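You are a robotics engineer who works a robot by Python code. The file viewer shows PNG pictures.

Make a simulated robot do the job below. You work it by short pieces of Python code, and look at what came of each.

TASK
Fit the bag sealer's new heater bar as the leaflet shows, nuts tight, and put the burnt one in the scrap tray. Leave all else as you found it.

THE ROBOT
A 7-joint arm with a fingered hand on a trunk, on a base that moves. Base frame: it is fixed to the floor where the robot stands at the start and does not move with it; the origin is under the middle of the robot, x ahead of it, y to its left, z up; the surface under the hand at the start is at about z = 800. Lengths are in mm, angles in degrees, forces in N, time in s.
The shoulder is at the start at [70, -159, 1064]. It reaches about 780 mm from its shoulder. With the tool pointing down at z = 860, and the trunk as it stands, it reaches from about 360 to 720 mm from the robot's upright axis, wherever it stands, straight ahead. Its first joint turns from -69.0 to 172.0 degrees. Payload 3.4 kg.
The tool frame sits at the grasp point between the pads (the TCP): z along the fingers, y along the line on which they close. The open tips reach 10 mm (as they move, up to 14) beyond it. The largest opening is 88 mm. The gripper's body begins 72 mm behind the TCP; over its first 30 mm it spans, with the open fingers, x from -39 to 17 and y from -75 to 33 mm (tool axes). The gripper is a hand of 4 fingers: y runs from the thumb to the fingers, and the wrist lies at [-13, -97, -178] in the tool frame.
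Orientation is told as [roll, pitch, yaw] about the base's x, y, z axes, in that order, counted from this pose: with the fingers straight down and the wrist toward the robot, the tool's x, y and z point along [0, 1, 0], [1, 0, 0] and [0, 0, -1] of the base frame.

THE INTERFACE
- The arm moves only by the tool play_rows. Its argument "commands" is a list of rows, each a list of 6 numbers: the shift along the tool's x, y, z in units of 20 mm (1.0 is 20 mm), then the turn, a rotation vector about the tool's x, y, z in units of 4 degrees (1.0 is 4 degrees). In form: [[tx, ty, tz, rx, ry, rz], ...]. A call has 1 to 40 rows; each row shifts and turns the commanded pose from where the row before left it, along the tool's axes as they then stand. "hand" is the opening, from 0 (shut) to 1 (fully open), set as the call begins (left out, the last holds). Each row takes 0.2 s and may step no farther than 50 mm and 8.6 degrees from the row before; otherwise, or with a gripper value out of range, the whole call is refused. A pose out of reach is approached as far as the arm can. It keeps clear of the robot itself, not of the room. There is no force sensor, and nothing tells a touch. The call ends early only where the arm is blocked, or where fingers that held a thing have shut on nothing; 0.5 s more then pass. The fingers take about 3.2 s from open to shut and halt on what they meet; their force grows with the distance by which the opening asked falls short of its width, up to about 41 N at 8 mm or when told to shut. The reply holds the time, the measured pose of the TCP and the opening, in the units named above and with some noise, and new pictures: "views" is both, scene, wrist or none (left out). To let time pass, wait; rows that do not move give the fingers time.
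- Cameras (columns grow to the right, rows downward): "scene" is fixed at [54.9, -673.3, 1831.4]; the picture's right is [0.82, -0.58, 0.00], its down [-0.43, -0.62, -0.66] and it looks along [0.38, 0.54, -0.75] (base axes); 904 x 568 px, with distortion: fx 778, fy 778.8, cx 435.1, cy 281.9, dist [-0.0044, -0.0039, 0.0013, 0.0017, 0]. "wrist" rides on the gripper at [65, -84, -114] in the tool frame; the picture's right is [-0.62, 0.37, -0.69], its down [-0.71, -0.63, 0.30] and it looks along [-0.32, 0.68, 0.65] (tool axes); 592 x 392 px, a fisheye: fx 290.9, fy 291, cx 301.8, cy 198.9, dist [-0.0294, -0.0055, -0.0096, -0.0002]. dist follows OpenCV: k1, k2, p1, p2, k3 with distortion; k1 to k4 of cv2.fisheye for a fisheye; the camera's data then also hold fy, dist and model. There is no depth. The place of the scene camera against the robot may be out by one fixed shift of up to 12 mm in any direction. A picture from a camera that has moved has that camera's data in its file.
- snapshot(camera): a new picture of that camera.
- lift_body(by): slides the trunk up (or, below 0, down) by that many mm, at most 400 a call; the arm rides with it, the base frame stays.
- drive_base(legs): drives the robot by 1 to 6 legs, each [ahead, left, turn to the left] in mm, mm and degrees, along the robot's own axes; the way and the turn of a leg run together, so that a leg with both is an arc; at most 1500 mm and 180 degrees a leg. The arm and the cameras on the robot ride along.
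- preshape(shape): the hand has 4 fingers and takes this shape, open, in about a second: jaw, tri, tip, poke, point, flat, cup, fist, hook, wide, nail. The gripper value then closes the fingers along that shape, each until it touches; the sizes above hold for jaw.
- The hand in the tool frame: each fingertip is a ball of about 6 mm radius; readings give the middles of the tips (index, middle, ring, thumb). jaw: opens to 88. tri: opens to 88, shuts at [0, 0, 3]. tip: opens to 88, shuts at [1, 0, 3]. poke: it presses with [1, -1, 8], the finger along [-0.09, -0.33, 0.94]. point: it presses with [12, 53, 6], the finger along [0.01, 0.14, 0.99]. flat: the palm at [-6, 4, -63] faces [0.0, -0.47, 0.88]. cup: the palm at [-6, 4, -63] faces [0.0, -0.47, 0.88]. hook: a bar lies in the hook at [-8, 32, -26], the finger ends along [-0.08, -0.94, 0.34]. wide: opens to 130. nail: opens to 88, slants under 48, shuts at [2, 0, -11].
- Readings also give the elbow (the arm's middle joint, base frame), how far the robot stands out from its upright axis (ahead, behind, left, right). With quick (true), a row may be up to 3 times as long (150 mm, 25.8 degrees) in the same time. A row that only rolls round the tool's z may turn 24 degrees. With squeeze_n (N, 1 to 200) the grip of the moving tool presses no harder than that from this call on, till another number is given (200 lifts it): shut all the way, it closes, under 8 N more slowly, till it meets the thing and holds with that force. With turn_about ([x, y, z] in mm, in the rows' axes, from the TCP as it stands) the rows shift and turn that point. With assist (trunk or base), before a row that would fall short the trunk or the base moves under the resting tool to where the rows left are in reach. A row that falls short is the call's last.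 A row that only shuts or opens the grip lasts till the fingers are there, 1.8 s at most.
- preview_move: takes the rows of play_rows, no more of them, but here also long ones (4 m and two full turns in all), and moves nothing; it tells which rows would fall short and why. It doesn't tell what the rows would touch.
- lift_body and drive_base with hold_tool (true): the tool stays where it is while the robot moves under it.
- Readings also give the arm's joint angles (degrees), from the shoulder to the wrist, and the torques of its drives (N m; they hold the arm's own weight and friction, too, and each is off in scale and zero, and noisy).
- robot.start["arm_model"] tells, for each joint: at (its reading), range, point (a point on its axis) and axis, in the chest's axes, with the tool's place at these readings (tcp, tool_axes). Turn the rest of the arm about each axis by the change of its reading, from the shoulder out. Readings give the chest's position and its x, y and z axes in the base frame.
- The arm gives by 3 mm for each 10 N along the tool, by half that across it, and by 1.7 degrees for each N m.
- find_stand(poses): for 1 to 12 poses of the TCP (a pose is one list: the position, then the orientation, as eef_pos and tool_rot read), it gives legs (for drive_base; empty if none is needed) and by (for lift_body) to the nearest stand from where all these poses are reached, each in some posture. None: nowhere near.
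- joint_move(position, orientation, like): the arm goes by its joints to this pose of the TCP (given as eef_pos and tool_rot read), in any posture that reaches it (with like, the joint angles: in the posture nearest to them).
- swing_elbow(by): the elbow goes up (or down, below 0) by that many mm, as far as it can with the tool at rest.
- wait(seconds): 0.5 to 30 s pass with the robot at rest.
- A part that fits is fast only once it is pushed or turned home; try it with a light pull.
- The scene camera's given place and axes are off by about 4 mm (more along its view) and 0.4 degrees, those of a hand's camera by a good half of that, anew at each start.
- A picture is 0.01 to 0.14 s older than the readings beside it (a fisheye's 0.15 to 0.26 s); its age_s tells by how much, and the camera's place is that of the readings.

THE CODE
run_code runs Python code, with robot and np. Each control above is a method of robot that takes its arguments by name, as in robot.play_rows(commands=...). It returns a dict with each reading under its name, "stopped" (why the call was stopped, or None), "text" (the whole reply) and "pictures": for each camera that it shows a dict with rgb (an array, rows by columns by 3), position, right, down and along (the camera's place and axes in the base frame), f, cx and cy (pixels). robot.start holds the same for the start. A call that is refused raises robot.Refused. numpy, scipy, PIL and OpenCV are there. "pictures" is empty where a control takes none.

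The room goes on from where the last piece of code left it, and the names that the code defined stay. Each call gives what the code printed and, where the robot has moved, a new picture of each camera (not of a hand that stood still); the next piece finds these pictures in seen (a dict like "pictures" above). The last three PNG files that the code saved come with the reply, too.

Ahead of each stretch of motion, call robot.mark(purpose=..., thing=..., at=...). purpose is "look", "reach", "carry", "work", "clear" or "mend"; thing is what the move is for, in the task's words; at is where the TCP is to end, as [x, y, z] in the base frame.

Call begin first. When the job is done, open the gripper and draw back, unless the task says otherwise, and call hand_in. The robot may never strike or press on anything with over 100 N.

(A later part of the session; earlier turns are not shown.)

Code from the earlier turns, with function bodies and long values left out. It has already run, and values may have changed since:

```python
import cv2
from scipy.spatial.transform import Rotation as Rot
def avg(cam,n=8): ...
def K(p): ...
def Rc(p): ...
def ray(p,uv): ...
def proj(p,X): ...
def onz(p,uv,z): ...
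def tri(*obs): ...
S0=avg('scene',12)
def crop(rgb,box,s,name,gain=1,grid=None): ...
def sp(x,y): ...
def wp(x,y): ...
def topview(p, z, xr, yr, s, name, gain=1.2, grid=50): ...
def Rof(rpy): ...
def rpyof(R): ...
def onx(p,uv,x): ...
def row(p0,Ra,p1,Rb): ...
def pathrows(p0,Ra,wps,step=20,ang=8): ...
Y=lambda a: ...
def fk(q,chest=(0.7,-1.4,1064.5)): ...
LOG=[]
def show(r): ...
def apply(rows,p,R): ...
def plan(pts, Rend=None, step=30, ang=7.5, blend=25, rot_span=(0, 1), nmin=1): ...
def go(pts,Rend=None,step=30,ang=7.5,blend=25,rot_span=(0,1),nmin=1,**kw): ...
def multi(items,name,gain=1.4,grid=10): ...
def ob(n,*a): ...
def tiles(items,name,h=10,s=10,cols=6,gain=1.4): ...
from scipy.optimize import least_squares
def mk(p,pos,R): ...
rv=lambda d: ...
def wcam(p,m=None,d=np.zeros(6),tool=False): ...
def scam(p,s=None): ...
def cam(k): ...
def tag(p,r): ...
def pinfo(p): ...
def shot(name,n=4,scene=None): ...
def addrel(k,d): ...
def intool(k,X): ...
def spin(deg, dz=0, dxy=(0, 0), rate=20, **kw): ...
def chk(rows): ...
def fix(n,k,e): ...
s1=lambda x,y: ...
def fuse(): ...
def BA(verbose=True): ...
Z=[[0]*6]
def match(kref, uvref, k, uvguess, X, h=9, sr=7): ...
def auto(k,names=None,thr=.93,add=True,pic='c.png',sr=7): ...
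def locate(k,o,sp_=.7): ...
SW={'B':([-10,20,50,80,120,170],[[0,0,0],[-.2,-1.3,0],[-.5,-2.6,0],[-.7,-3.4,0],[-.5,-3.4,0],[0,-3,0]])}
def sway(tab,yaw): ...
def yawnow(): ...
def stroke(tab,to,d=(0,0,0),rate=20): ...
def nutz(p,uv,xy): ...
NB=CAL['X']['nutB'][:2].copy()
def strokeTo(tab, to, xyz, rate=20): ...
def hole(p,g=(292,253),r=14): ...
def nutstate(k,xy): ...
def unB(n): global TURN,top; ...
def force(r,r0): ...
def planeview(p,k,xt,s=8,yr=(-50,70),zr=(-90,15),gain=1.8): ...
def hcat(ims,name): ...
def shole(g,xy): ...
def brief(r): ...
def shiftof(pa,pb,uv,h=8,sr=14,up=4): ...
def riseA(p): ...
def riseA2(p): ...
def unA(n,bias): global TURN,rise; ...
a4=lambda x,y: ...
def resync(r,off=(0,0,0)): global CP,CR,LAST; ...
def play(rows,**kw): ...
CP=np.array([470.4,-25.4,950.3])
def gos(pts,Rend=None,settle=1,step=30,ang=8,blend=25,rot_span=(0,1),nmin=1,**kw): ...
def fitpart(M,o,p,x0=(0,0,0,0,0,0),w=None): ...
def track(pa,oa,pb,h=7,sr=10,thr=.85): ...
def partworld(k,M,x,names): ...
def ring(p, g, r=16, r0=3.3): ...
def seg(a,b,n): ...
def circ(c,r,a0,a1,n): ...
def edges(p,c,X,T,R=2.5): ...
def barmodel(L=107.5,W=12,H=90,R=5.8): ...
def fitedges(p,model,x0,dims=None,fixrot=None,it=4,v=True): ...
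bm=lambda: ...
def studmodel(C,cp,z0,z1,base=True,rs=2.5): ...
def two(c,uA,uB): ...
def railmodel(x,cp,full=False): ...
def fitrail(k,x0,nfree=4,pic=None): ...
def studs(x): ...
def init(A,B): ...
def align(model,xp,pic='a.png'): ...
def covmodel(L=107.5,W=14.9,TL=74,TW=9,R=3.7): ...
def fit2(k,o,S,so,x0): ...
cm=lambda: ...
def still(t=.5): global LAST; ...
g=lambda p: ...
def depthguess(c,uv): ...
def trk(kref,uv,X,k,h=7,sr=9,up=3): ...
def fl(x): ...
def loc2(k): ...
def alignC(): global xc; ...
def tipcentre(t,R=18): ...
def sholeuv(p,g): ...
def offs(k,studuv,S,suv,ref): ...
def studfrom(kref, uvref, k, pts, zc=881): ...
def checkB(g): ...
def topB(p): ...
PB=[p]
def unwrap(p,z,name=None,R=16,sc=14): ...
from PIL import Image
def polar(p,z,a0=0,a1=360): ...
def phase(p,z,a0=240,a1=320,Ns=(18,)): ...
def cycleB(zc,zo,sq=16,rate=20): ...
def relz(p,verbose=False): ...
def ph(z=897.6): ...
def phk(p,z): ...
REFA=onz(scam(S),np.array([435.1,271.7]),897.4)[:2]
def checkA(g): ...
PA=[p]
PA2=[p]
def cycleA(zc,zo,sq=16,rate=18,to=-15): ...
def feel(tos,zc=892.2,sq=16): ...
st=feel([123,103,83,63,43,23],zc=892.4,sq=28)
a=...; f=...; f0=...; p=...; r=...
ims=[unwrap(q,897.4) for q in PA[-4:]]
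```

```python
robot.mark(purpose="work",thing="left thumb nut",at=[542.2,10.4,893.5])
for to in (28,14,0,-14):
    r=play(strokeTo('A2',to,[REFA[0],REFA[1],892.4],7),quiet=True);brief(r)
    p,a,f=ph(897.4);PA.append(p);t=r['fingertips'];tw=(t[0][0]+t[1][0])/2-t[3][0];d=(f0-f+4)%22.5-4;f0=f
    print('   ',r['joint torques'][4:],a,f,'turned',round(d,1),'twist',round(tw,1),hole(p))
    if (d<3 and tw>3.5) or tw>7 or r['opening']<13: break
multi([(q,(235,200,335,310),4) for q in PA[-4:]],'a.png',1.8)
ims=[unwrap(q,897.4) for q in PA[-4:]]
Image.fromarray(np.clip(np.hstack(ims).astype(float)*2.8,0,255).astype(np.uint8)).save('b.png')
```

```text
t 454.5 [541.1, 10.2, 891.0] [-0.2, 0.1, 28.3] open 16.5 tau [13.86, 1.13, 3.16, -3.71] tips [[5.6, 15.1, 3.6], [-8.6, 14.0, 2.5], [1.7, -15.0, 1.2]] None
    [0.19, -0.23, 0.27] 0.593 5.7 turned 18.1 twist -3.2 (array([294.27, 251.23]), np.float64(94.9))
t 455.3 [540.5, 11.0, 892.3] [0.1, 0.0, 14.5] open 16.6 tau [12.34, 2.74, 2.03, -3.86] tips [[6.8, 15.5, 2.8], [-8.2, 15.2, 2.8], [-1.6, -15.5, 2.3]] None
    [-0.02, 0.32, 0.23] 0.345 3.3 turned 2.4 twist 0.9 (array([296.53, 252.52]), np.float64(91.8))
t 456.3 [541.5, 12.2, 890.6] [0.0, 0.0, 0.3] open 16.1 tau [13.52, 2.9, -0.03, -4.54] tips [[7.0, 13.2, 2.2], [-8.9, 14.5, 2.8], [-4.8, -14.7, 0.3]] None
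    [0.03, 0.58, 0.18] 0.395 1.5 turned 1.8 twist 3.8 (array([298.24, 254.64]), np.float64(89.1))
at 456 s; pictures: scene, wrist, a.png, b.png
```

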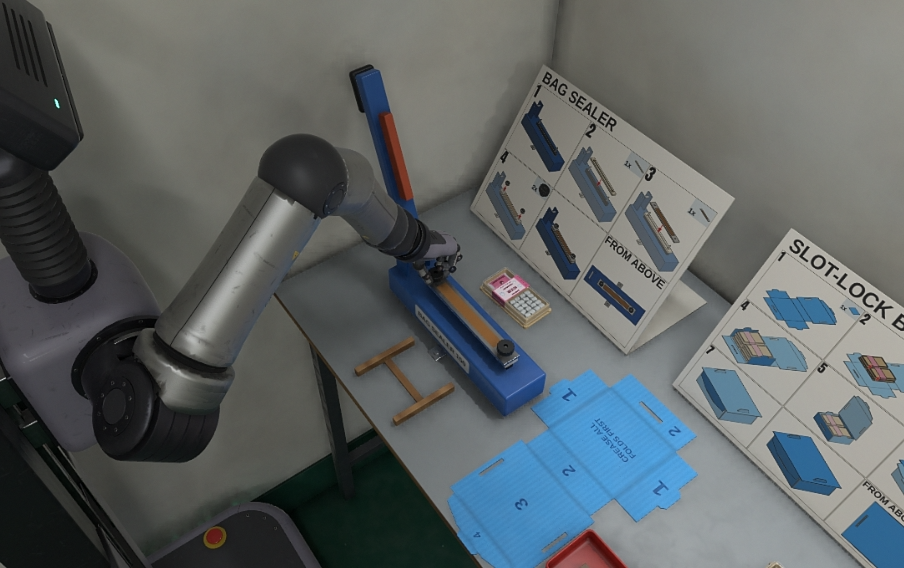

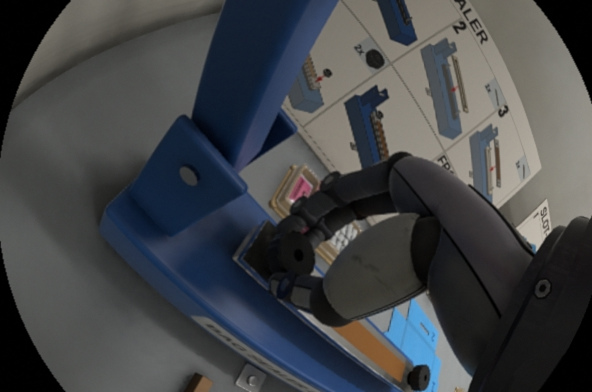

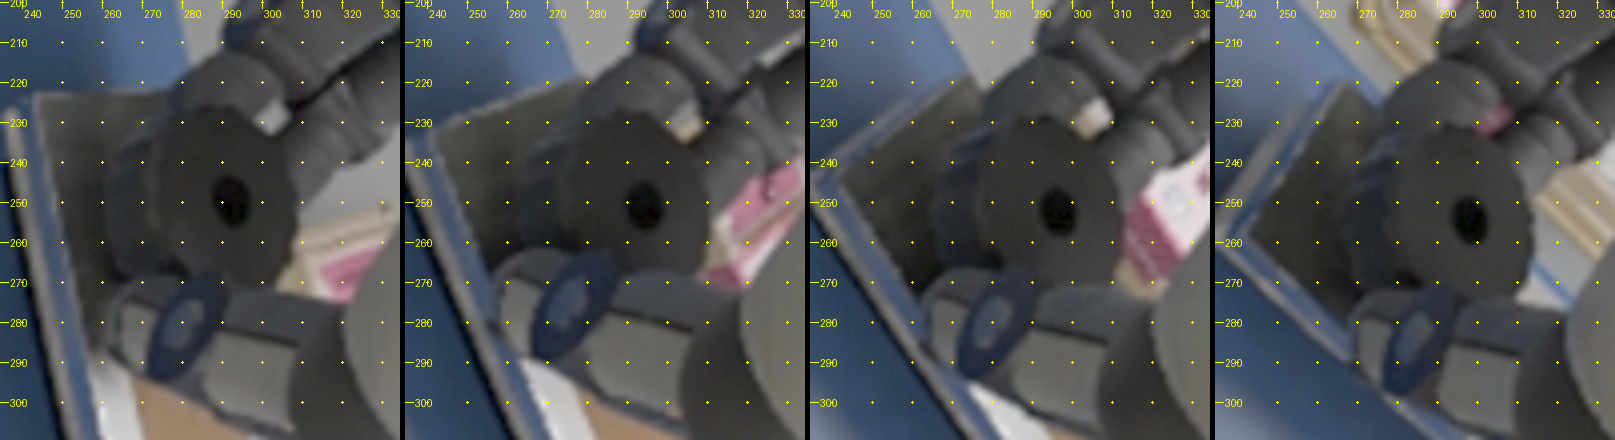

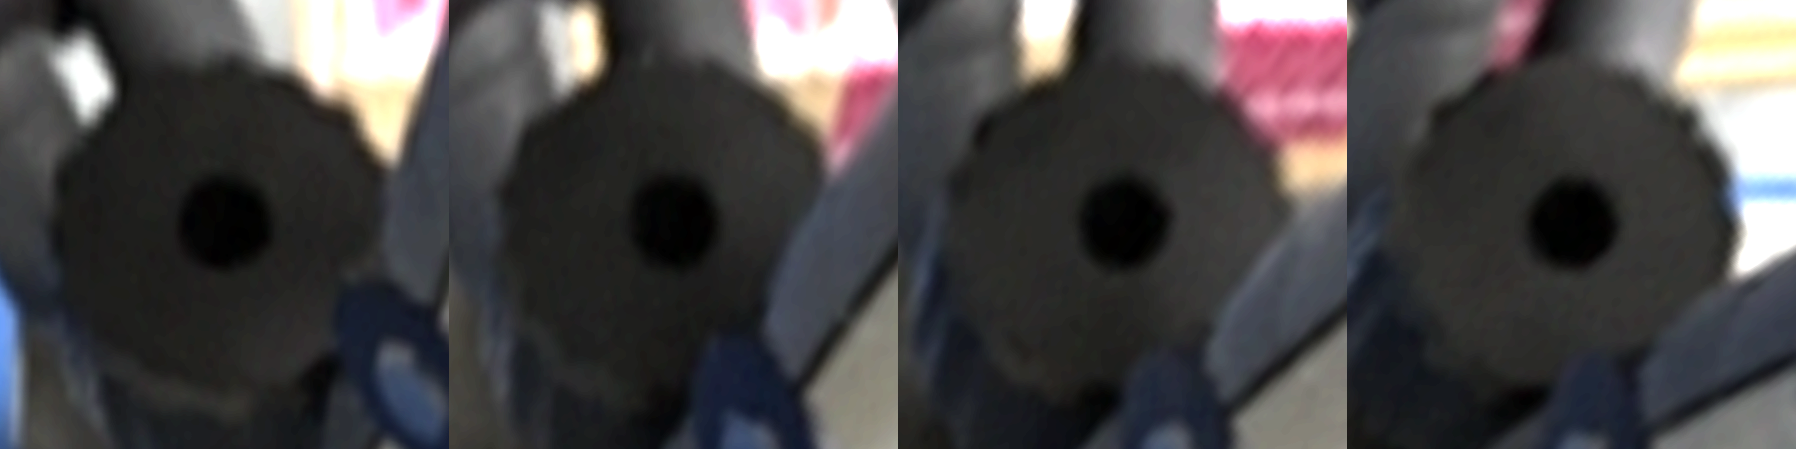

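```python
AM=robot.start['arm_model']
def links(q):
    R=np.eye(3);t=np.zeros(3);pts=[];ax=[];Rs=[]
    for i in range(7):
        a=R@np.array(AM['axis'][i]);p=R@np.array(AM['point'][i])+t;pts.append(p);ax.append(a)
        Q=Rot.from_rotvec(a*np.radians(q[i]-AM['at'][i])).as_matrix();R=Q@R;t=Q@(t-p)+p;Rs.append(R.copy())
    return np.array(pts),np.array(ax),Rs,R@np.array(AM['tcp'])+t
def feat(q,j):
    pts,ax,Rs,_=links(q);g=np.cross([0,0,1.],ax[j])
    return np.r_[np.concatenate([g@Rs[i] for i in range(j,7)]),1]
free=[l for l in LOG if (l['opening']>30 and l['shape']=='tri') or (l['eef_pos'][2]>900) or (829<l['eef_pos'][2]<870)]
print(len(free))
GW=[]
for j in range(7):
    A=np.array([feat(l['joint angles'],j) for l in free]);b=np.array([l['joint torques'][j] for l in free]);lam=[.05,.05,.05,.05,.1,.1,.3][j]
    w=np.linalg.solve(A.T@A+lam**2*np.eye(A.shape[1]),A.T@b);GW.append(w);print(j,np.std(A@w-b).round(3))
def wrench(l):
    q=l['joint angles'];pts,ax,Rs,p=links(q);d=np.array(l['joint torques'])-np.array([feat(q,j)@GW[j] for j in range(7)])
    J=np.c_[np.cross(ax,p-pts)/1000,ax];w=1/np.array([.55,.45,.25,.35,.07,.08,.045])
    A=np.r_[J*w[:,None],np.diag([0,0,0,1/.08,1/.08,0])];return np.linalg.lstsq(A,np.r_[d*w,np.zeros(6)],rcond=None)[0]
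for l in LOG:
    if l['opening']<22 and l['shape']=='tri' and (l['clock']>270 or l['clock']<32 or 90<l['clock']<103) and l['eef_pos'][2]<899:
        print(l['clock'],l['tool_rot'][2],wrench(l).round(2),[l['fingertips'][i][0] for i in (0,1,3)])
```

```text
82
0 0.426
1 0.351
2 0.292
3 0.75
4 0.14
5 0.084
6 0.035
6.4 -9.9 [-2.22 -0.49  1.69 -0.    0.02 -0.03] [10.1, -7.1, -0.1]
8.6 79.9 [ 2.7   2.31  0.94  0.01 -0.    0.08] [8.2, -8.6, -0.1]
12.9 -9.9 [ 2.18 -0.4  -0.76  0.01  0.    0.  ] [6.6, -8.9, 1.2]
16.2 159.7 [-0.22  1.5  -0.38  0.06 -0.   -0.06] [7.8, -7.1, 1.7]
23.9 154.7 [-4.25 -0.12  2.91  0.04  0.01  0.04] [8.8, -8.2, 0.7]
31.1 155.1 [-1.4  -1.43  3.66  0.01  0.01  0.07] [7.1, -7.1, 0.7]
90.8 -14.8 [2.92 0.37 0.71 0.02 0.01 0.03] [9.0, -7.5, 0.0]
92.9 64.9 [1.37 3.47 3.54 0.03 0.04 0.13] [9.7, -7.5, -0.1]
94.6 142.7 [-2.97  0.34  2.43  0.03  0.02  0.05] [9.7, -6.0, -0.1]
102.1 142.8 [-1.02  0.56  4.57  0.02  0.02  0.05] [9.0, -3.9, -3.9]
270.2 150.2 [-0.23  1.84 -2.24  0.06 -0.01 -0.05] [7.0, -6.9, 1.3]
272.8 64.7 [-0.87  1.83 -4.4   0.01 -0.03 -0.1 ] [6.4, -7.9, -1.3]
274.6 -15.2 [-0.51 -1.05 -2.66 -0.01  0.02 -0.12] [6.4, -6.9, 0.8]
282.5 -15.0 [ 2.01  0.3   2.93 -0.02  0.02 -0.1 ] [8.6, -8.3, 1.1]
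289.4 -14.9 [ 1.44 -0.33 -1.38 -0.01  0.03 -0.12] [8.5, -7.4, 0.8]
296.5 -15.2 [ 0.4   0.84 -1.19 -0.    0.03 -0.14] [8.4, -7.9, -0.8]
304.2 -14.9 [ 2.09  2.13  0.68 -0.01  0.03 -0.09] [7.1, -8.4, -0.3]
311.4 -15.4 [ 2.32  3.82  1.84 -0.    0.02 -0.11] [7.0, -6.7, -0.1]
319.3 -15.2 [ 2.35 -0.37  4.34 -0.01  0.03 -0.1 ] [7.8, -7.6, -0.2]
326.2 -15.3 [ 2.22 -1.84  4.17 -0.01  0.01 -0.1 ] [8.4, -7.5, -0.1]
333.4 -15.3 [ 2.25 -1.93  2.85 -0.01  0.03 -0.15] [7.5, -7.2, 0.2]
340.5 -15.7 [-4.66 11.57  5.09 -0.    0.02 -0.05] [7.6, -10.0, -5.8]
345.4 152.1 [ 0.33 -2.98  2.16  0.01 -0.    0.06] [6.2, -3.7, 1.1]
346.7 134.1 [-0.32 -0.89  0.56  0.06 -0.   -0.12] [6.4, -7.5, -4.3]
347.9 122.1 [-3.31 -4.76  1.24 -0.04  0.01 -0.09] [9.1, -3.0, -5.5]
356.5 89.9 [-0.47  0.01  0.17  0.   -0.02 -0.03] [8.5, -8.4, 0.0]
365.3 20.2 [-2.55 -0.48 -0.29  0.03 -0.02  0.04] [6.9, -8.4, -0.8]
368.6 -14.9 [-3.35 -0.54 -7.6  -0.    0.   -0.15] [6.9, -8.4, 0.1]
377.9 -15.3 [-2.23 -1.18 -4.24  0.    0.   -0.12] [7.1, -8.5, -1.0]
385.6 -15.2 [ 0.21 -0.9  -1.16  0.02 -0.02 -0.08] [6.7, -7.6, 0.2]
392.8 -15.0 [-1.38 -1.   -0.54  0.03  0.01 -0.06] [7.4, -7.8, -1.4]
400.3 -15.2 [-1.01 -1.2   1.25  0.04  0.01 -0.02] [8.2, -6.6, -0.2]
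407.8 -14.9 [-3.48 -0.09 -0.84  0.02 -0.01 -0.12] [8.0, -7.9, -0.1]
415.6 -15.2 [-2.19  1.06 -2.32  0.02  0.   -0.04] [8.4, -7.8, 1.7]
423.3 -15.0 [-1.84 -0.09 -3.76  0.05  0.01  0.06] [6.8, -7.5, 0.0]
430.6 -15.0 [ 0.78  0.43 -0.77  0.02 -0.   -0.01] [8.1, -7.8, -0.2]
436.5 103.0 [ 0.46  1.11 -0.52  0.05 -0.02 -0.09] [8.0, -6.8, -0.7]
438.5 63.0 [ 0.19  3.09 -1.69 -0.02 -0.02 -0.1 ] [7.0, -7.1, -0.1]
439.9 22.9 [-0.26  0.96  0.97  0.01  0.03 -0.09] [8.4, -7.7, -1.8]
441.1 -15.0 [ 1.18  1.18 -1.53  0.02  0.   -0.11] [8.4, -8.4, -1.8]
446.7 123.0 [-4.06 -0.07  2.78  0.04 -0.   -0.04] [7.6, -6.3, -3.3]
448.6 108.9 [-7.56  0.39  0.71  0.03 -0.01 -0.11] [4.9, -8.9, 3.4]
449.7 94.9 [-3.39  2.99 -0.48  0.05 -0.02 -0.13] [6.6, -8.8, -0.9]
450.6 81.0 [-0.94  3.16  0.73  0.04 -0.02 -0.17] [7.3, -8.8, -1.7]
451.6 67.9 [-2.61  3.23  0.05  0.02 -0.02 -0.17] [7.3, -6.6, -3.5]
452.4 54.8 [-3.04  3.92 -1.06  0.   -0.02 -0.22] [7.3, -6.6, -2.5]
453.4 41.9 [-0.91  4.1   1.3  -0.01  0.   -0.27] [7.3, -8.4, -2.5]
454.5 28.3 [-1.97  1.75  3.08 -0.01  0.01 -0.25] [5.6, -8.6, 1.7]
455.3 14.5 [ 0.52  0.42  0.2  -0.01 -0.01 -0.28] [6.8, -8.2, -1.6]
456.3 0.3 [ 0.03 -2.07  1.99  0.04  0.04 -0.27] [7.0, -8.9, -4.8]
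at 456 s; pictures: none, as the robot has not moved
```

```python
robot.mark(purpose="work",thing="left thumb nut",at=[542.2,10.4,893.5])
r=play(Z+strokeTo('A2',-15,[REFA[0],REFA[1],892.6],7),hand=.05,squeeze_n=34,quiet=True);brief(r);print(wrench(r).round(2))
p,a,f=ph(897.3);PA.append(p);print(a,f,hole(p))
robot.mark(purpose="clear",thing="left thumb nut",at=[542.2,10.4,893.5])
r=play(Z*2,hand=34.5/88,quiet=True);brief(r);r=still()
pAend=tag(avg('wrist',12),r);print(phk(pAend,897.3),hole(pAend))
multi([(PA[-1],(205,200,335,310),4),(pAend,(205,200,335,310),4),(W29,(205,200,335,310),4)],'a.png',1.8)
ims=[unwrap(q,897.4) for q in PA[-2:]+[pAend,W29]]
Image.fromarray(np.clip(np.hstack(ims).astype(float)*2.8,0,255).astype(np.uint8)).save('b.png')
```

```text
t 457.7 [541.7, 10.5, 892.0] [-0.1, 0.0, -14.2] open 15.6 tau [13.23, 2.5, 1.99, -4.82] tips [[4.9, 15.0, 3.8], [-6.9, 14.5, 3.1], [-4.3, -15.6, 2.0]] None
[ 0.71  1.63  1.1   0.02 -0.02 -0.38]
0.352 -10.1 (array([295.04, 253.9 ]), np.float64(74.2))
t 459.3 [541.9, 12.8, 893.6] [-0.1, 0.0, -14.8] open 35.4 tau [11.63, 3.12, 1.04, -2.93] tips [[7.0, 23.0, 3.1], [-7.3, 24.5, 3.6], [-0.5, -23.7, 3.2]] None
   settled [541.9, 12.7, 893.7] [-0.1, 0.0, -14.8] 35.4 None
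[0.196, -9.3] (array([296.26, 254.11]), np.float64(91.1))
at 460 s; pictures: scene, wrist, a.png, b.png
```

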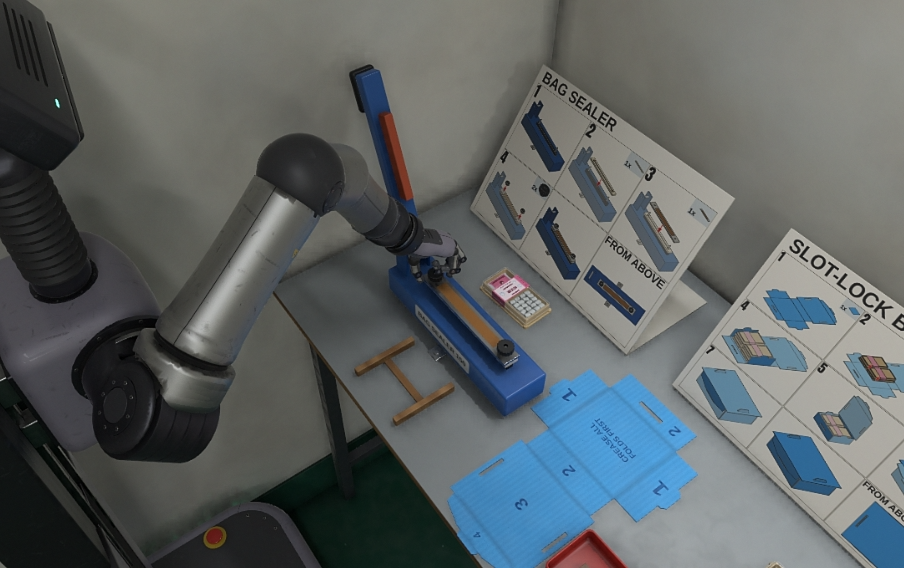

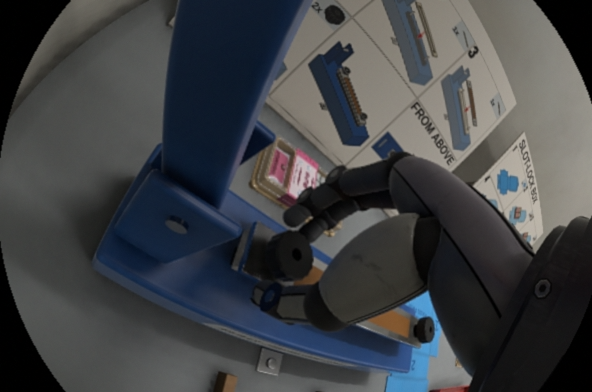

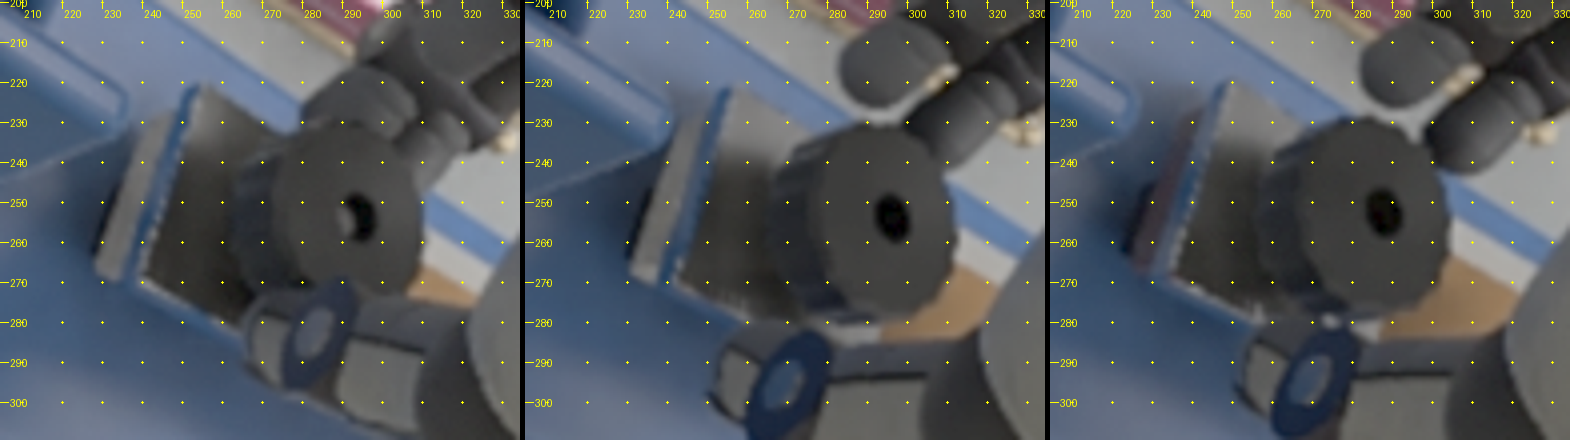

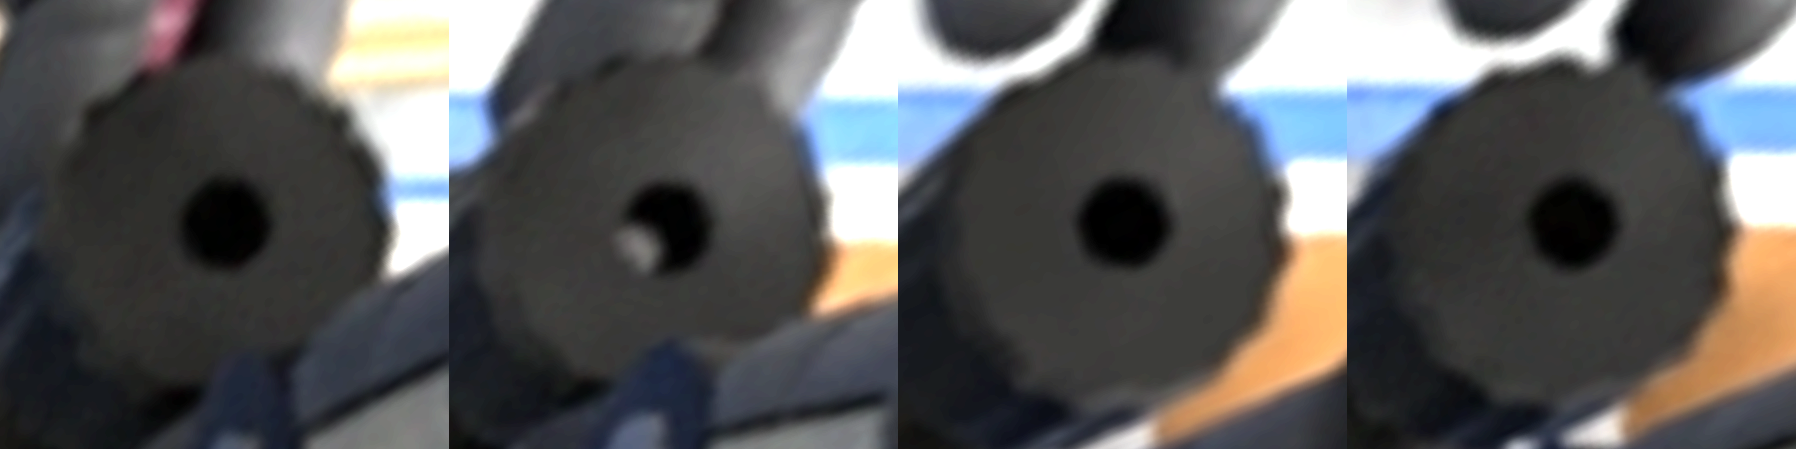

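```python
ref=W29;cr=wcam(W29,d=np.zeros(6))
F={'br':((219,225),926),'pin':((162,222),910),'c1':((90,260),858),'screw':((266,363),804),'calc':((275,165),815),'br2':((258,135),926),'br3':((147,168),926),'br4':((150,268),860)}
FX={n:onz(cr,np.array(u,float),z) for n,(u,z) in F.items()};print(FX)
X0=onz(cr,hole(W29)[0],897.3);print(X0)
def relz2(p):
    o={};c0=wcam(p,d=np.zeros(6))
    for n,X in FX.items():
        g=np.arange(-8,8.01,.125);U,V=np.meshgrid(g+F[n][0][0],g+F[n][0][1]);T=cv2.remap(ref['rgb'].astype(np.float32),U.astype(np.float32),V.astype(np.float32),cv2.INTER_CUBIC)
        P3=np.array([onz(cr,np.array(F[n][0])+np.array(d,float),X[2]) for d in((0,0),(5,0),(0,5))]);q=proj(c0,P3);A=np.c_[q[1]-q[0],q[2]-q[0]]/5
        g=np.arange(-14,14.01,.125);U,V=np.meshgrid(g,g);M=q[0]+np.stack([U,V],-1)@A.T
        I=cv2.remap(p['rgb'].astype(np.float32),M[...,0].astype(np.float32),M[...,1].astype(np.float32),cv2.INTER_CUBIC)
        Sx=cv2.matchTemplate(I,T,cv2.TM_CCOEFF_NORMED);_,mx,_,(j,i)=cv2.minMaxLoc(Sx)
        if mx>.85: o[n]=q[0]+A@(np.array([j,i])/8-6)
    X=np.array([FX[n] for n in o]);uv=np.array(list(o.values()))
    f=lambda d:np.r_[d[:3]/2,d[3:]/.15,((proj(wcam(p,d=d),X)-uv)/.2).ravel()]
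    s=least_squares(f,np.zeros(6),loss='soft_l1');c=wcam(p,d=s.x)
    return nutz(c,hole(p)[0],X0[:2]).round(2),len(o),round(s.cost,1),hole(p)[1]
for i in range(29,50):
    q=globals().get('W%d'%i)
    if q is not None and abs(rpyof(q['tR'])[2]+15)<2: print(i,relz2(q))
for q in PA+[pAend]:
    if abs(rpyof(q['tR'])[2]+15)<2: print(relz2(q))
```

```text
{'br': array([521.64,  61.01, 926.  ]), 'pin': array([519.05,  74.68, 910.  ]), 'c1': array([502.04,  91.55, 858.  ]), 'screw': array([491.21, -63.6 , 804.  ]), 'calc': array([662.08, -10.51, 815.  ]), 'br2': array([562.93,  60.67, 926.  ]), 'br3': array([524.25,  88.76, 926.  ]), 'br4': array([513.82,  62.43, 860.  ])}
[542.26  11.55 897.3 ]
29 (array([542.26,  11.55, 897.3 ]), 8, np.float64(0.0), np.float64(95.2))
30 (array([542.25,  11.54, 897.88]), 7, np.float64(12.0), np.float64(75.3))
33 (array([542.16,  11.47, 897.74]), 7, np.float64(11.6), np.float64(93.4))
35 (array([542.22,  11.52, 898.06]), 7, np.float64(11.1), np.float64(92.2))
37 (array([542.19,  11.5 , 898.51]), 7, np.float64(10.1), np.float64(91.6))
39 (array([542.16,  11.47, 898.93]), 7, np.float64(13.4), np.float64(94.2))
41 (array([542.13,  11.46, 899.47]), 7, np.float64(11.8), np.float64(90.5))
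43 (array([542.21,  11.51, 899.83]), 8, np.float64(14.4), np.float64(92.8))
45 (array([542.21,  11.52, 900.38]), 7, np.float64(13.4), np.float64(92.0))
47 (array([542.23,  11.53, 900.64]), 7, np.float64(15.3), np.float64(95.3))
49 (array([542.19,  11.5 , 901.3 ]), 7, np.float64(16.9), np.float64(95.3))
(array([542.24,  11.54, 901.16]), 7, np.float64(23.1), np.float64(94.3))
(array([542.22,  11.52, 900.47]), 5, np.float64(20.2), np.float64(93.8))
(array([542.2 ,  11.51, 900.07]), 7, np.float64(12.0), np.float64(93.0))
(array([542.15,  11.47, 899.79]), 7, np.float64(17.0), np.float64(92.5))
(array([542.25,  11.54, 899.35]), 7, np.float64(8.8), np.float64(93.0))
(array([542.19,  11.5 , 898.97]), 7, np.float64(9.4), np.float64(92.6))
(array([542.22,  11.52, 898.59]), 8, np.float64(9.4), np.float64(91.7))
(array([542.31,  11.58, 898.29]), 7, np.float64(10.1), np.float64(88.3))
(array([542.29,  11.57, 898.11]), 7, np.float64(9.6), np.float64(80.7))
(array([542.21,  11.51, 897.23]), 7, np.float64(10.0), np.float64(91.9))
(array([542.13,  11.46, 897.5 ]), 7, np.float64(8.4), np.float64(74.2))
(array([542.27,  11.56, 897.27]), 7, np.float64(16.4), np.float64(91.1))
at 460 s; pictures: none, as the robot has not moved
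```

```python
robot.mark(purpose="reach",thing="right thumb nut",at=[542.3,-169.6,894])
tb=np.array([NB[0],NB[1],892.6])-sway('B2',75);print(tb)
r=gos([[CP[0],CP[1]-1,932],[tb[0],tb[1],932],tb],Y(75),rot_span=(.2,.85),blend=18,step=25,hand=34.5/88);r=still();brief(r)
p,a,f0=ph(897.4);print(a,f0,hole(p));PB.append(p)
multi([(p,(225,200,345,310),6)],'a.png',1.8)
```

```text
[ 541.37 -169.8   892.6 ]
t 464.8 pos [544.6, -169.4, 894.0] rot [0.1, -0.1, 75.1] open 35.4 stop None
   cmd [ 541.4 -169.8  892.6] [-0.  0. 75.] tips [[7.0, 23.0, 3.1], [-7.3, 24.5, 3.6], [-20.8, -5.7, -47.3], [-0.5, -23.7, 3.2]]
   q [122.7, 19.9, 3.4, 78.8, 32.6, -47.7, -113.5] tau [12.84, -1.62, 1.53, -3.05, 0.37, -0.15, -0.04] chest [-0.1, -1.9, 1142.9]
   settled [544.4, -169.5, 893.9] [0.1, -0.1, 75.1] 35.4 None
t 465.3 [544.4, -169.5, 893.9] [0.1, -0.1, 75.1] open 35.4 tau [13.19, -1.34, 1.57, -2.92] tips [[7.0, 23.0, 3.1], [-7.3, 24.5, 3.6], [-0.5, -23.7, 3.2]] None
0.234 10.2 (array([289.44, 251.59]), np.float64(97.9))
at 465 s; pictures: scene, wrist, a.png
```

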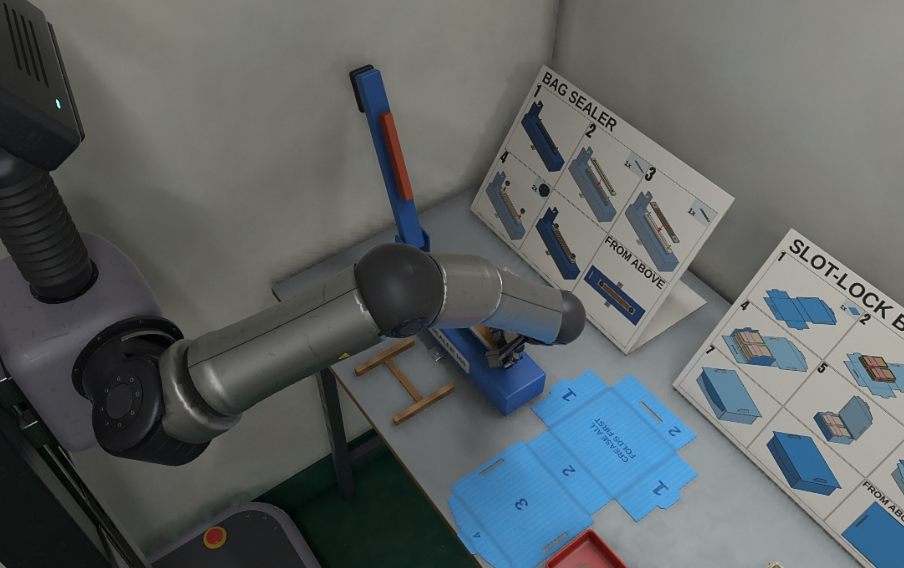

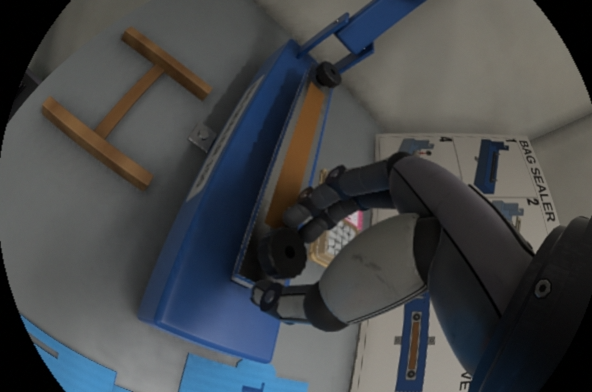

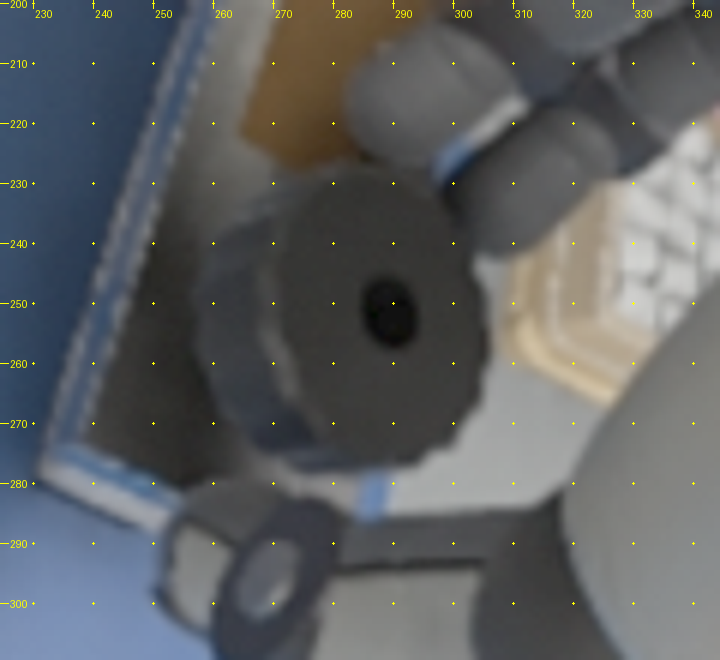

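```python
robot.mark(purpose="work",thing="right thumb nut",at=[542.3,-169.6,893.5])
SW['B3']=([-20,30,75],[[1.6,.5,0],[1.6,.7,0],[2.0,.5,0]])
r=play(plan([CP+[-1.2,-.2,-.4]],nmin=2)+Z*2,hand=.05,squeeze_n=34,quiet=True);brief(r);print(wrench(r).round(2))
n=0
for to in (60,46,32,18,4,-10):
    r=play(strokeTo('B3',to,[NB[0],NB[1],892.2],7),quiet=True);brief(r);W_=wrench(r)
    p,a,f=ph(897.3);PB.append(p);t=r['fingertips'];tw=(t[0][0]+t[1][0])/2-t[3][0];d=(f0-f+4)%22.5-4;f0=f
    print('   ',W_.round(2),a,f,'turned',round(d,1),'twist',round(tw,1),hole(p))
    if W_[5]<-.33 or t[3][0]<-6.5 or r['opening']<12.5: break
multi([(q,(235,200,335,310),3) for q in PB[-6:]],'a.png',1.8)
ims=[unwrap(q,897.4,sc=10) for q in PB[-6:]]
Image.fromarray(np.clip(np.hstack(ims).astype(float)*2.8,0,255).astype(np.uint8)).save('b.png')
```

```text
t 466.8 [545.8, -170.7, 893.8] [-0.1, -0.1, 74.7] open 13.7 tau [11.59, -1.41, 1.35, -0.51] tips [[9.7, 15.0, 2.7], [-4.2, 13.4, 2.5], [1.9, -16.8, 1.8]] None
[-7.03  1.45 -2.07  0.01 -0.01  0.17]
t 468.0 [542.7, -171.1, 891.3] [0.0, -0.2, 60.1] open 13.7 tau [12.23, -2.22, 2.43, -3.19] tips [[9.4, 13.9, 3.5], [-12.2, 10.7, 2.0], [-3.6, -14.0, 1.3]] None
    [ 0.25  3.   -2.28  0.03  0.01 -0.15] 0.34 10.4 turned -0.2 twist 2.2 (array([294.31, 251.94]), np.float64(97.1))
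t 469.1 [545.1, -171.7, 891.8] [-0.2, -0.1, 46.2] open 13.6 tau [12.65, -1.91, 3.62, -1.39] tips [[7.5, 15.1, 2.8], [-7.3, 11.9, 2.3], [-5.3, -13.9, 0.8]] None
    [-2.78  4.62 -0.14  0.01 -0.02 -0.25] 0.305 10.1 turned 0.3 twist 5.4 (array([290.02, 249.01]), np.float64(98.4))
t 470.3 [546.7, -176.8, 891.4] [0.1, -0.1, 31.7] open 11.2 tau [10.44, -4.25, 5.9, 2.4] tips [[8.5, 14.3, 3.2], [-4.8, 7.8, 1.0], [-3.7, -11.4, 1.1]] None
    [-9.62 10.64  0.13 -0.01  0.01 -0.17] 0.262 9.0 turned 1.1 twist 5.6 (array([285.14, 243.98]), np.float64(85.1))
at 470 s; pictures: scene, wrist, a.png, b.png
```

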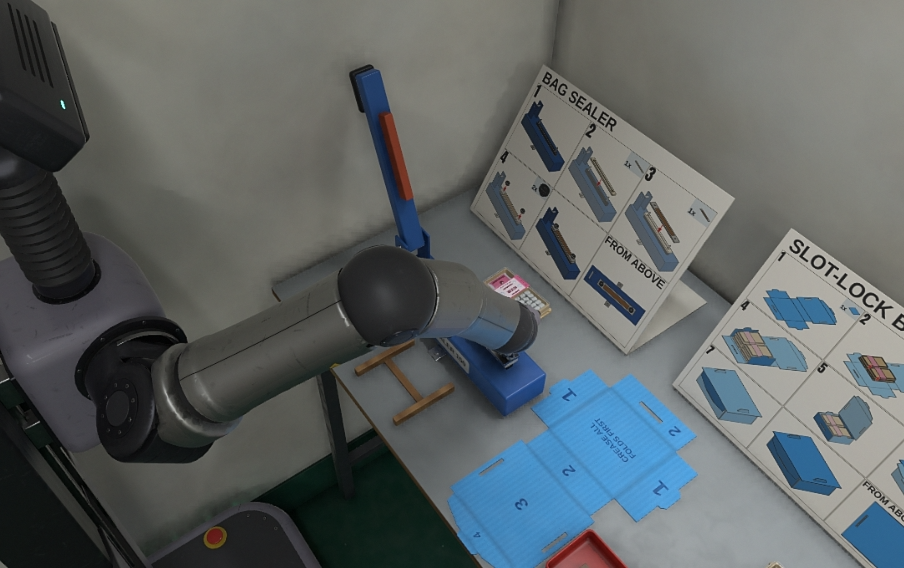

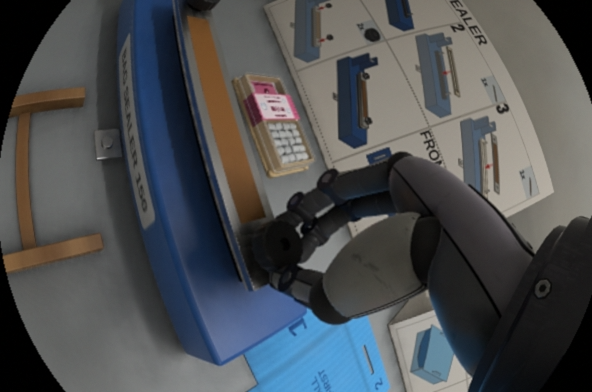

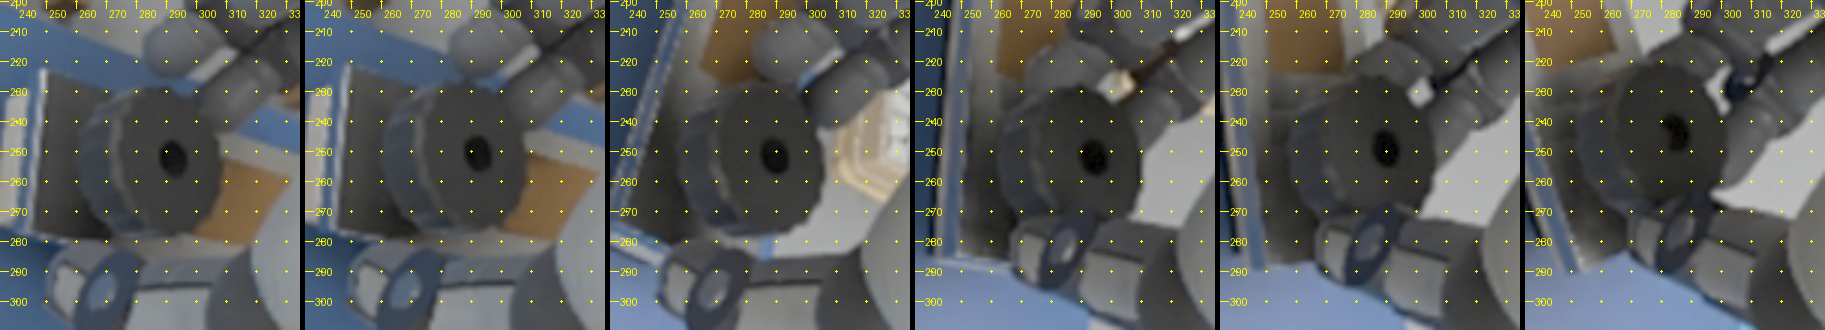

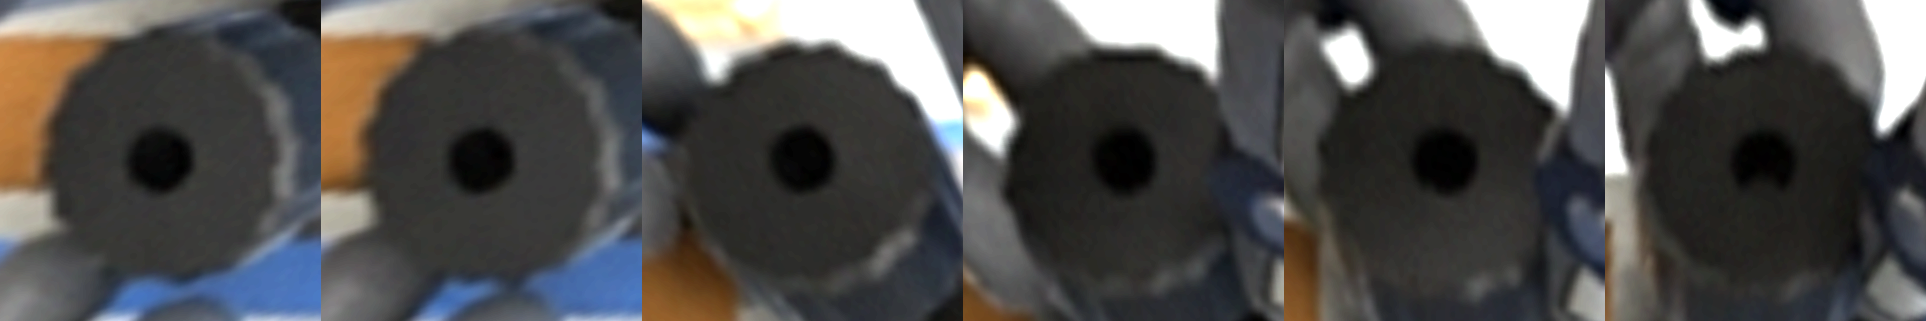

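```python
robot.mark(purpose="clear",thing="right thumb nut",at=[430,-110,1010])
r=play(Z*2,hand=42/88,quiet=True);brief(r)
p,a,f=ph(897.3);print(a,f,hole(p));pBend=p
assert r['opening']>36
r=gos([[CP[0],CP[1],960],[430,-110,1010]],Y(5),rot_span=(.25,1),blend=35,step=28);r=still()
S=avg('scene',12);p=tag(avg('wrist',6),r)
multi([(S,(380,230,570,420),5),(S0,(380,230,570,420),5)],'a.png',1.4)
Image.fromarray(np.vstack([S0['rgb'],S['rgb']]).astype(np.uint8)).save('b.png')
```

```text
t 471.9 [543.0, -170.4, 893.0] [0.3, 0.0, 32.1] open 43.1 tau [11.56, -1.81, 1.88, -2.86] tips [[8.0, 26.3, 2.9], [-6.9, 27.0, 3.2], [0.5, -28.4, 3.2]] None
0.407 10.6 (array([293.  , 253.67]), np.float64(94.2))
t 474.4 pos [431.5, -109.0, 1011.2] rot [-0.2, -0.2, 5.0] open 42.9 stop None
   cmd [ 430. -110. 1010.] [-0. -0.  5.] tips [[8.0, 26.3, 2.9], [-6.9, 27.0, 3.2], [-20.4, -6.0, -45.7], [0.5, -28.4, 3.2]]
   q [168.1, 9.8, 10.5, 135.3, 73.8, 11.9, -77.9] tau [6.73, -0.7, 0.6, -3.5, 0.01, -0.07, -0.05] chest [0.6, -1.1, 1142.6]
   settled [431.6, -109.0, 1011.1] [-0.2, -0.2, 5.0] 42.9 None
at 475 s; pictures: scene, wrist, a.png, b.png
```

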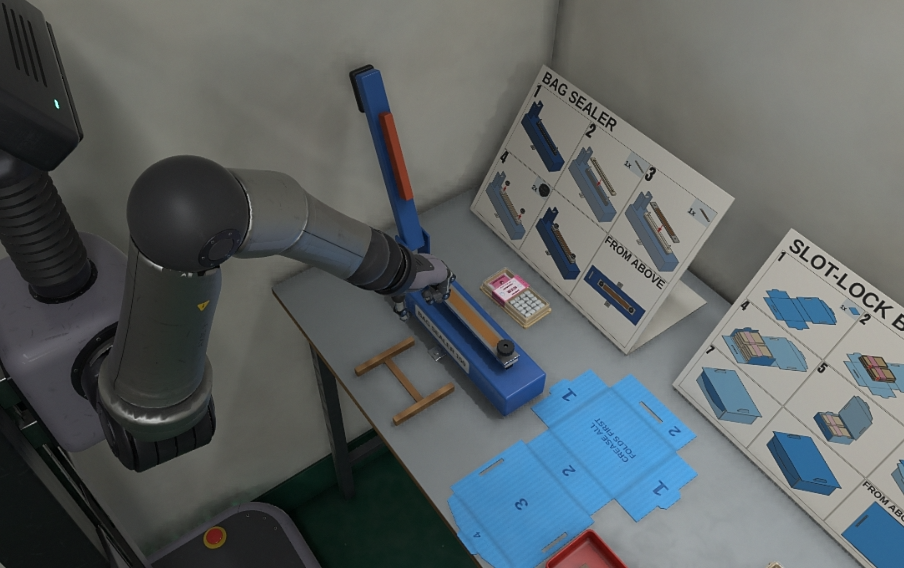

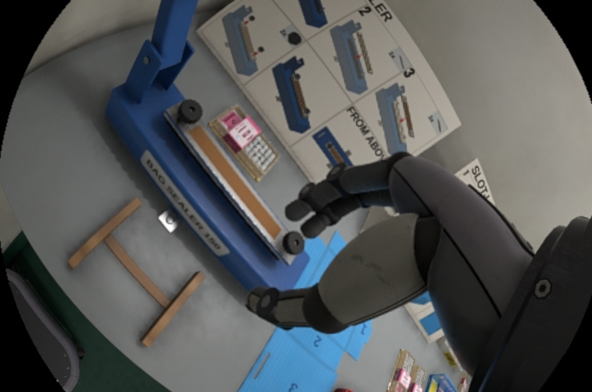

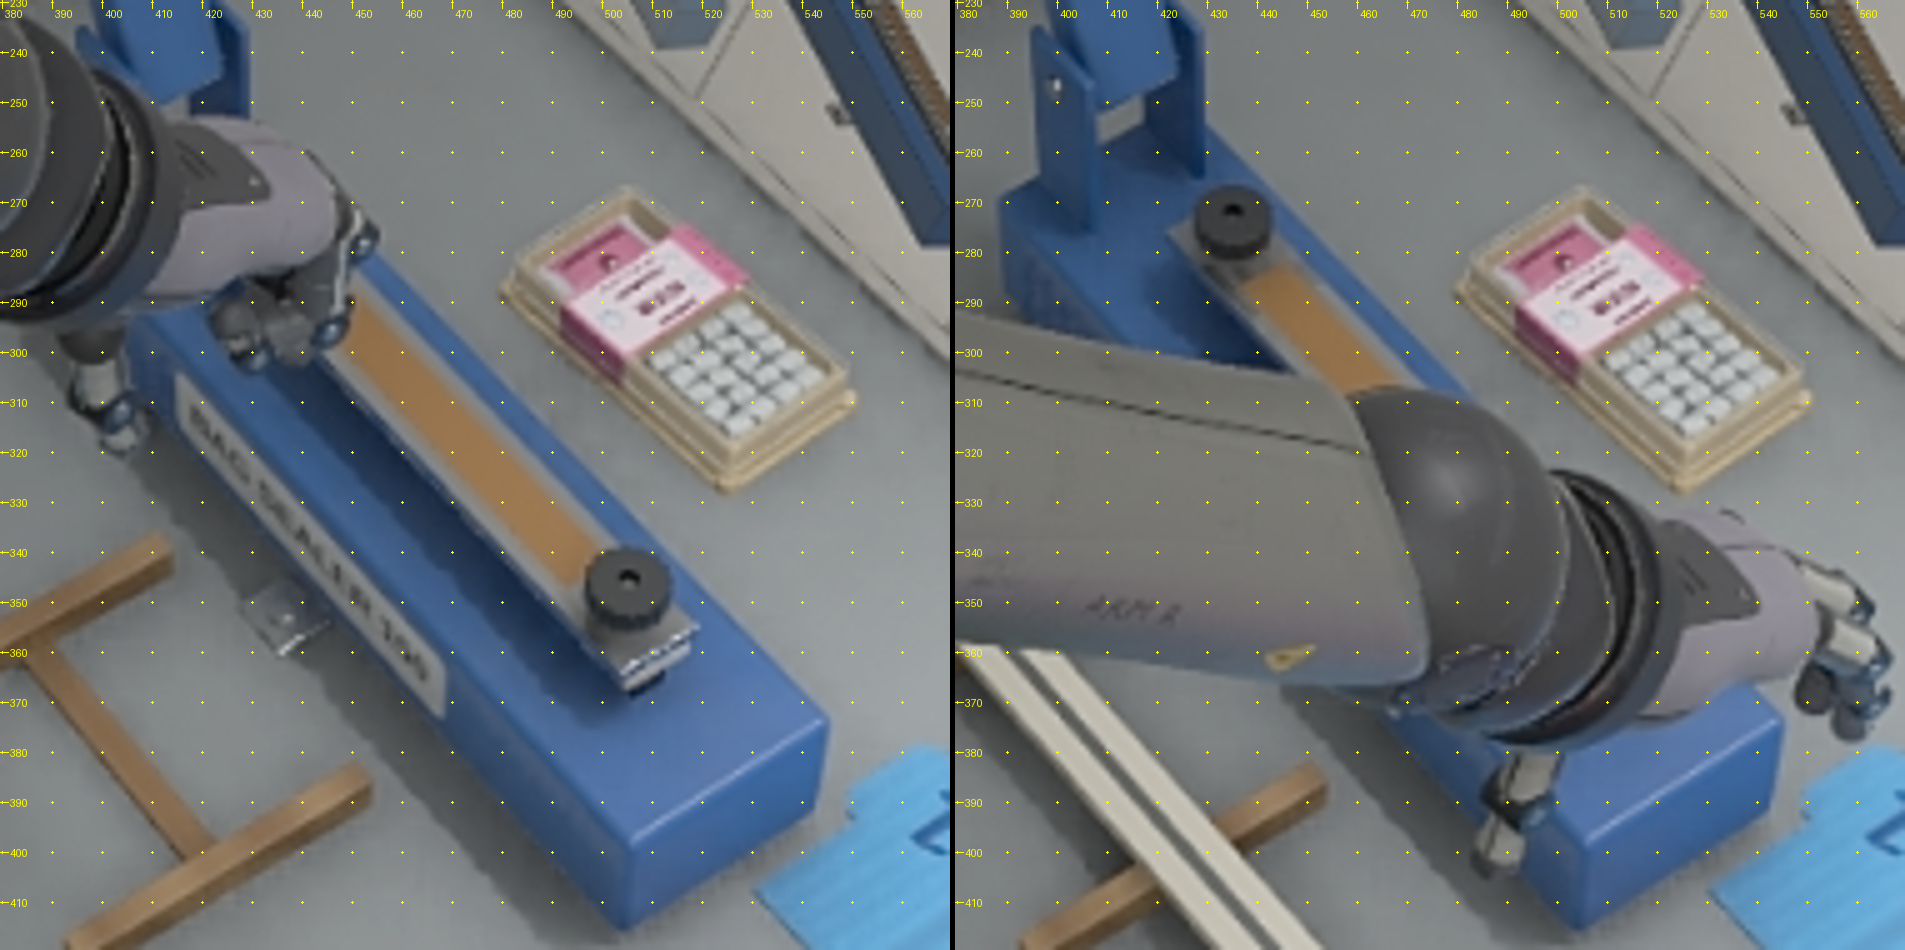

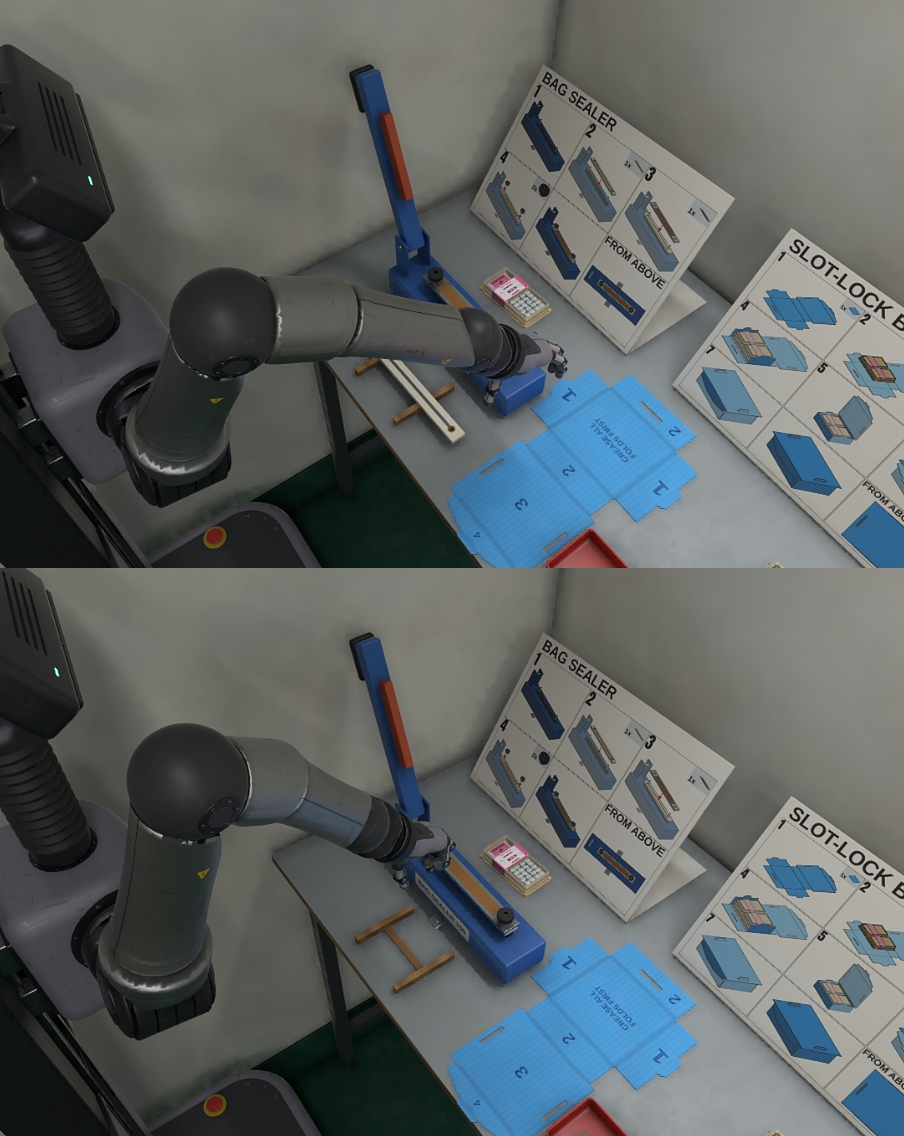

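```python
multi([(p,(140,80,330,280),4),(W72,(100,60,500,390),2.3)],'a.png',1.5)
multi([(S,(470,60,740,350),4)],'b.png',1.3)
```

```text
at 475 s; pictures: a.png, b.png
```

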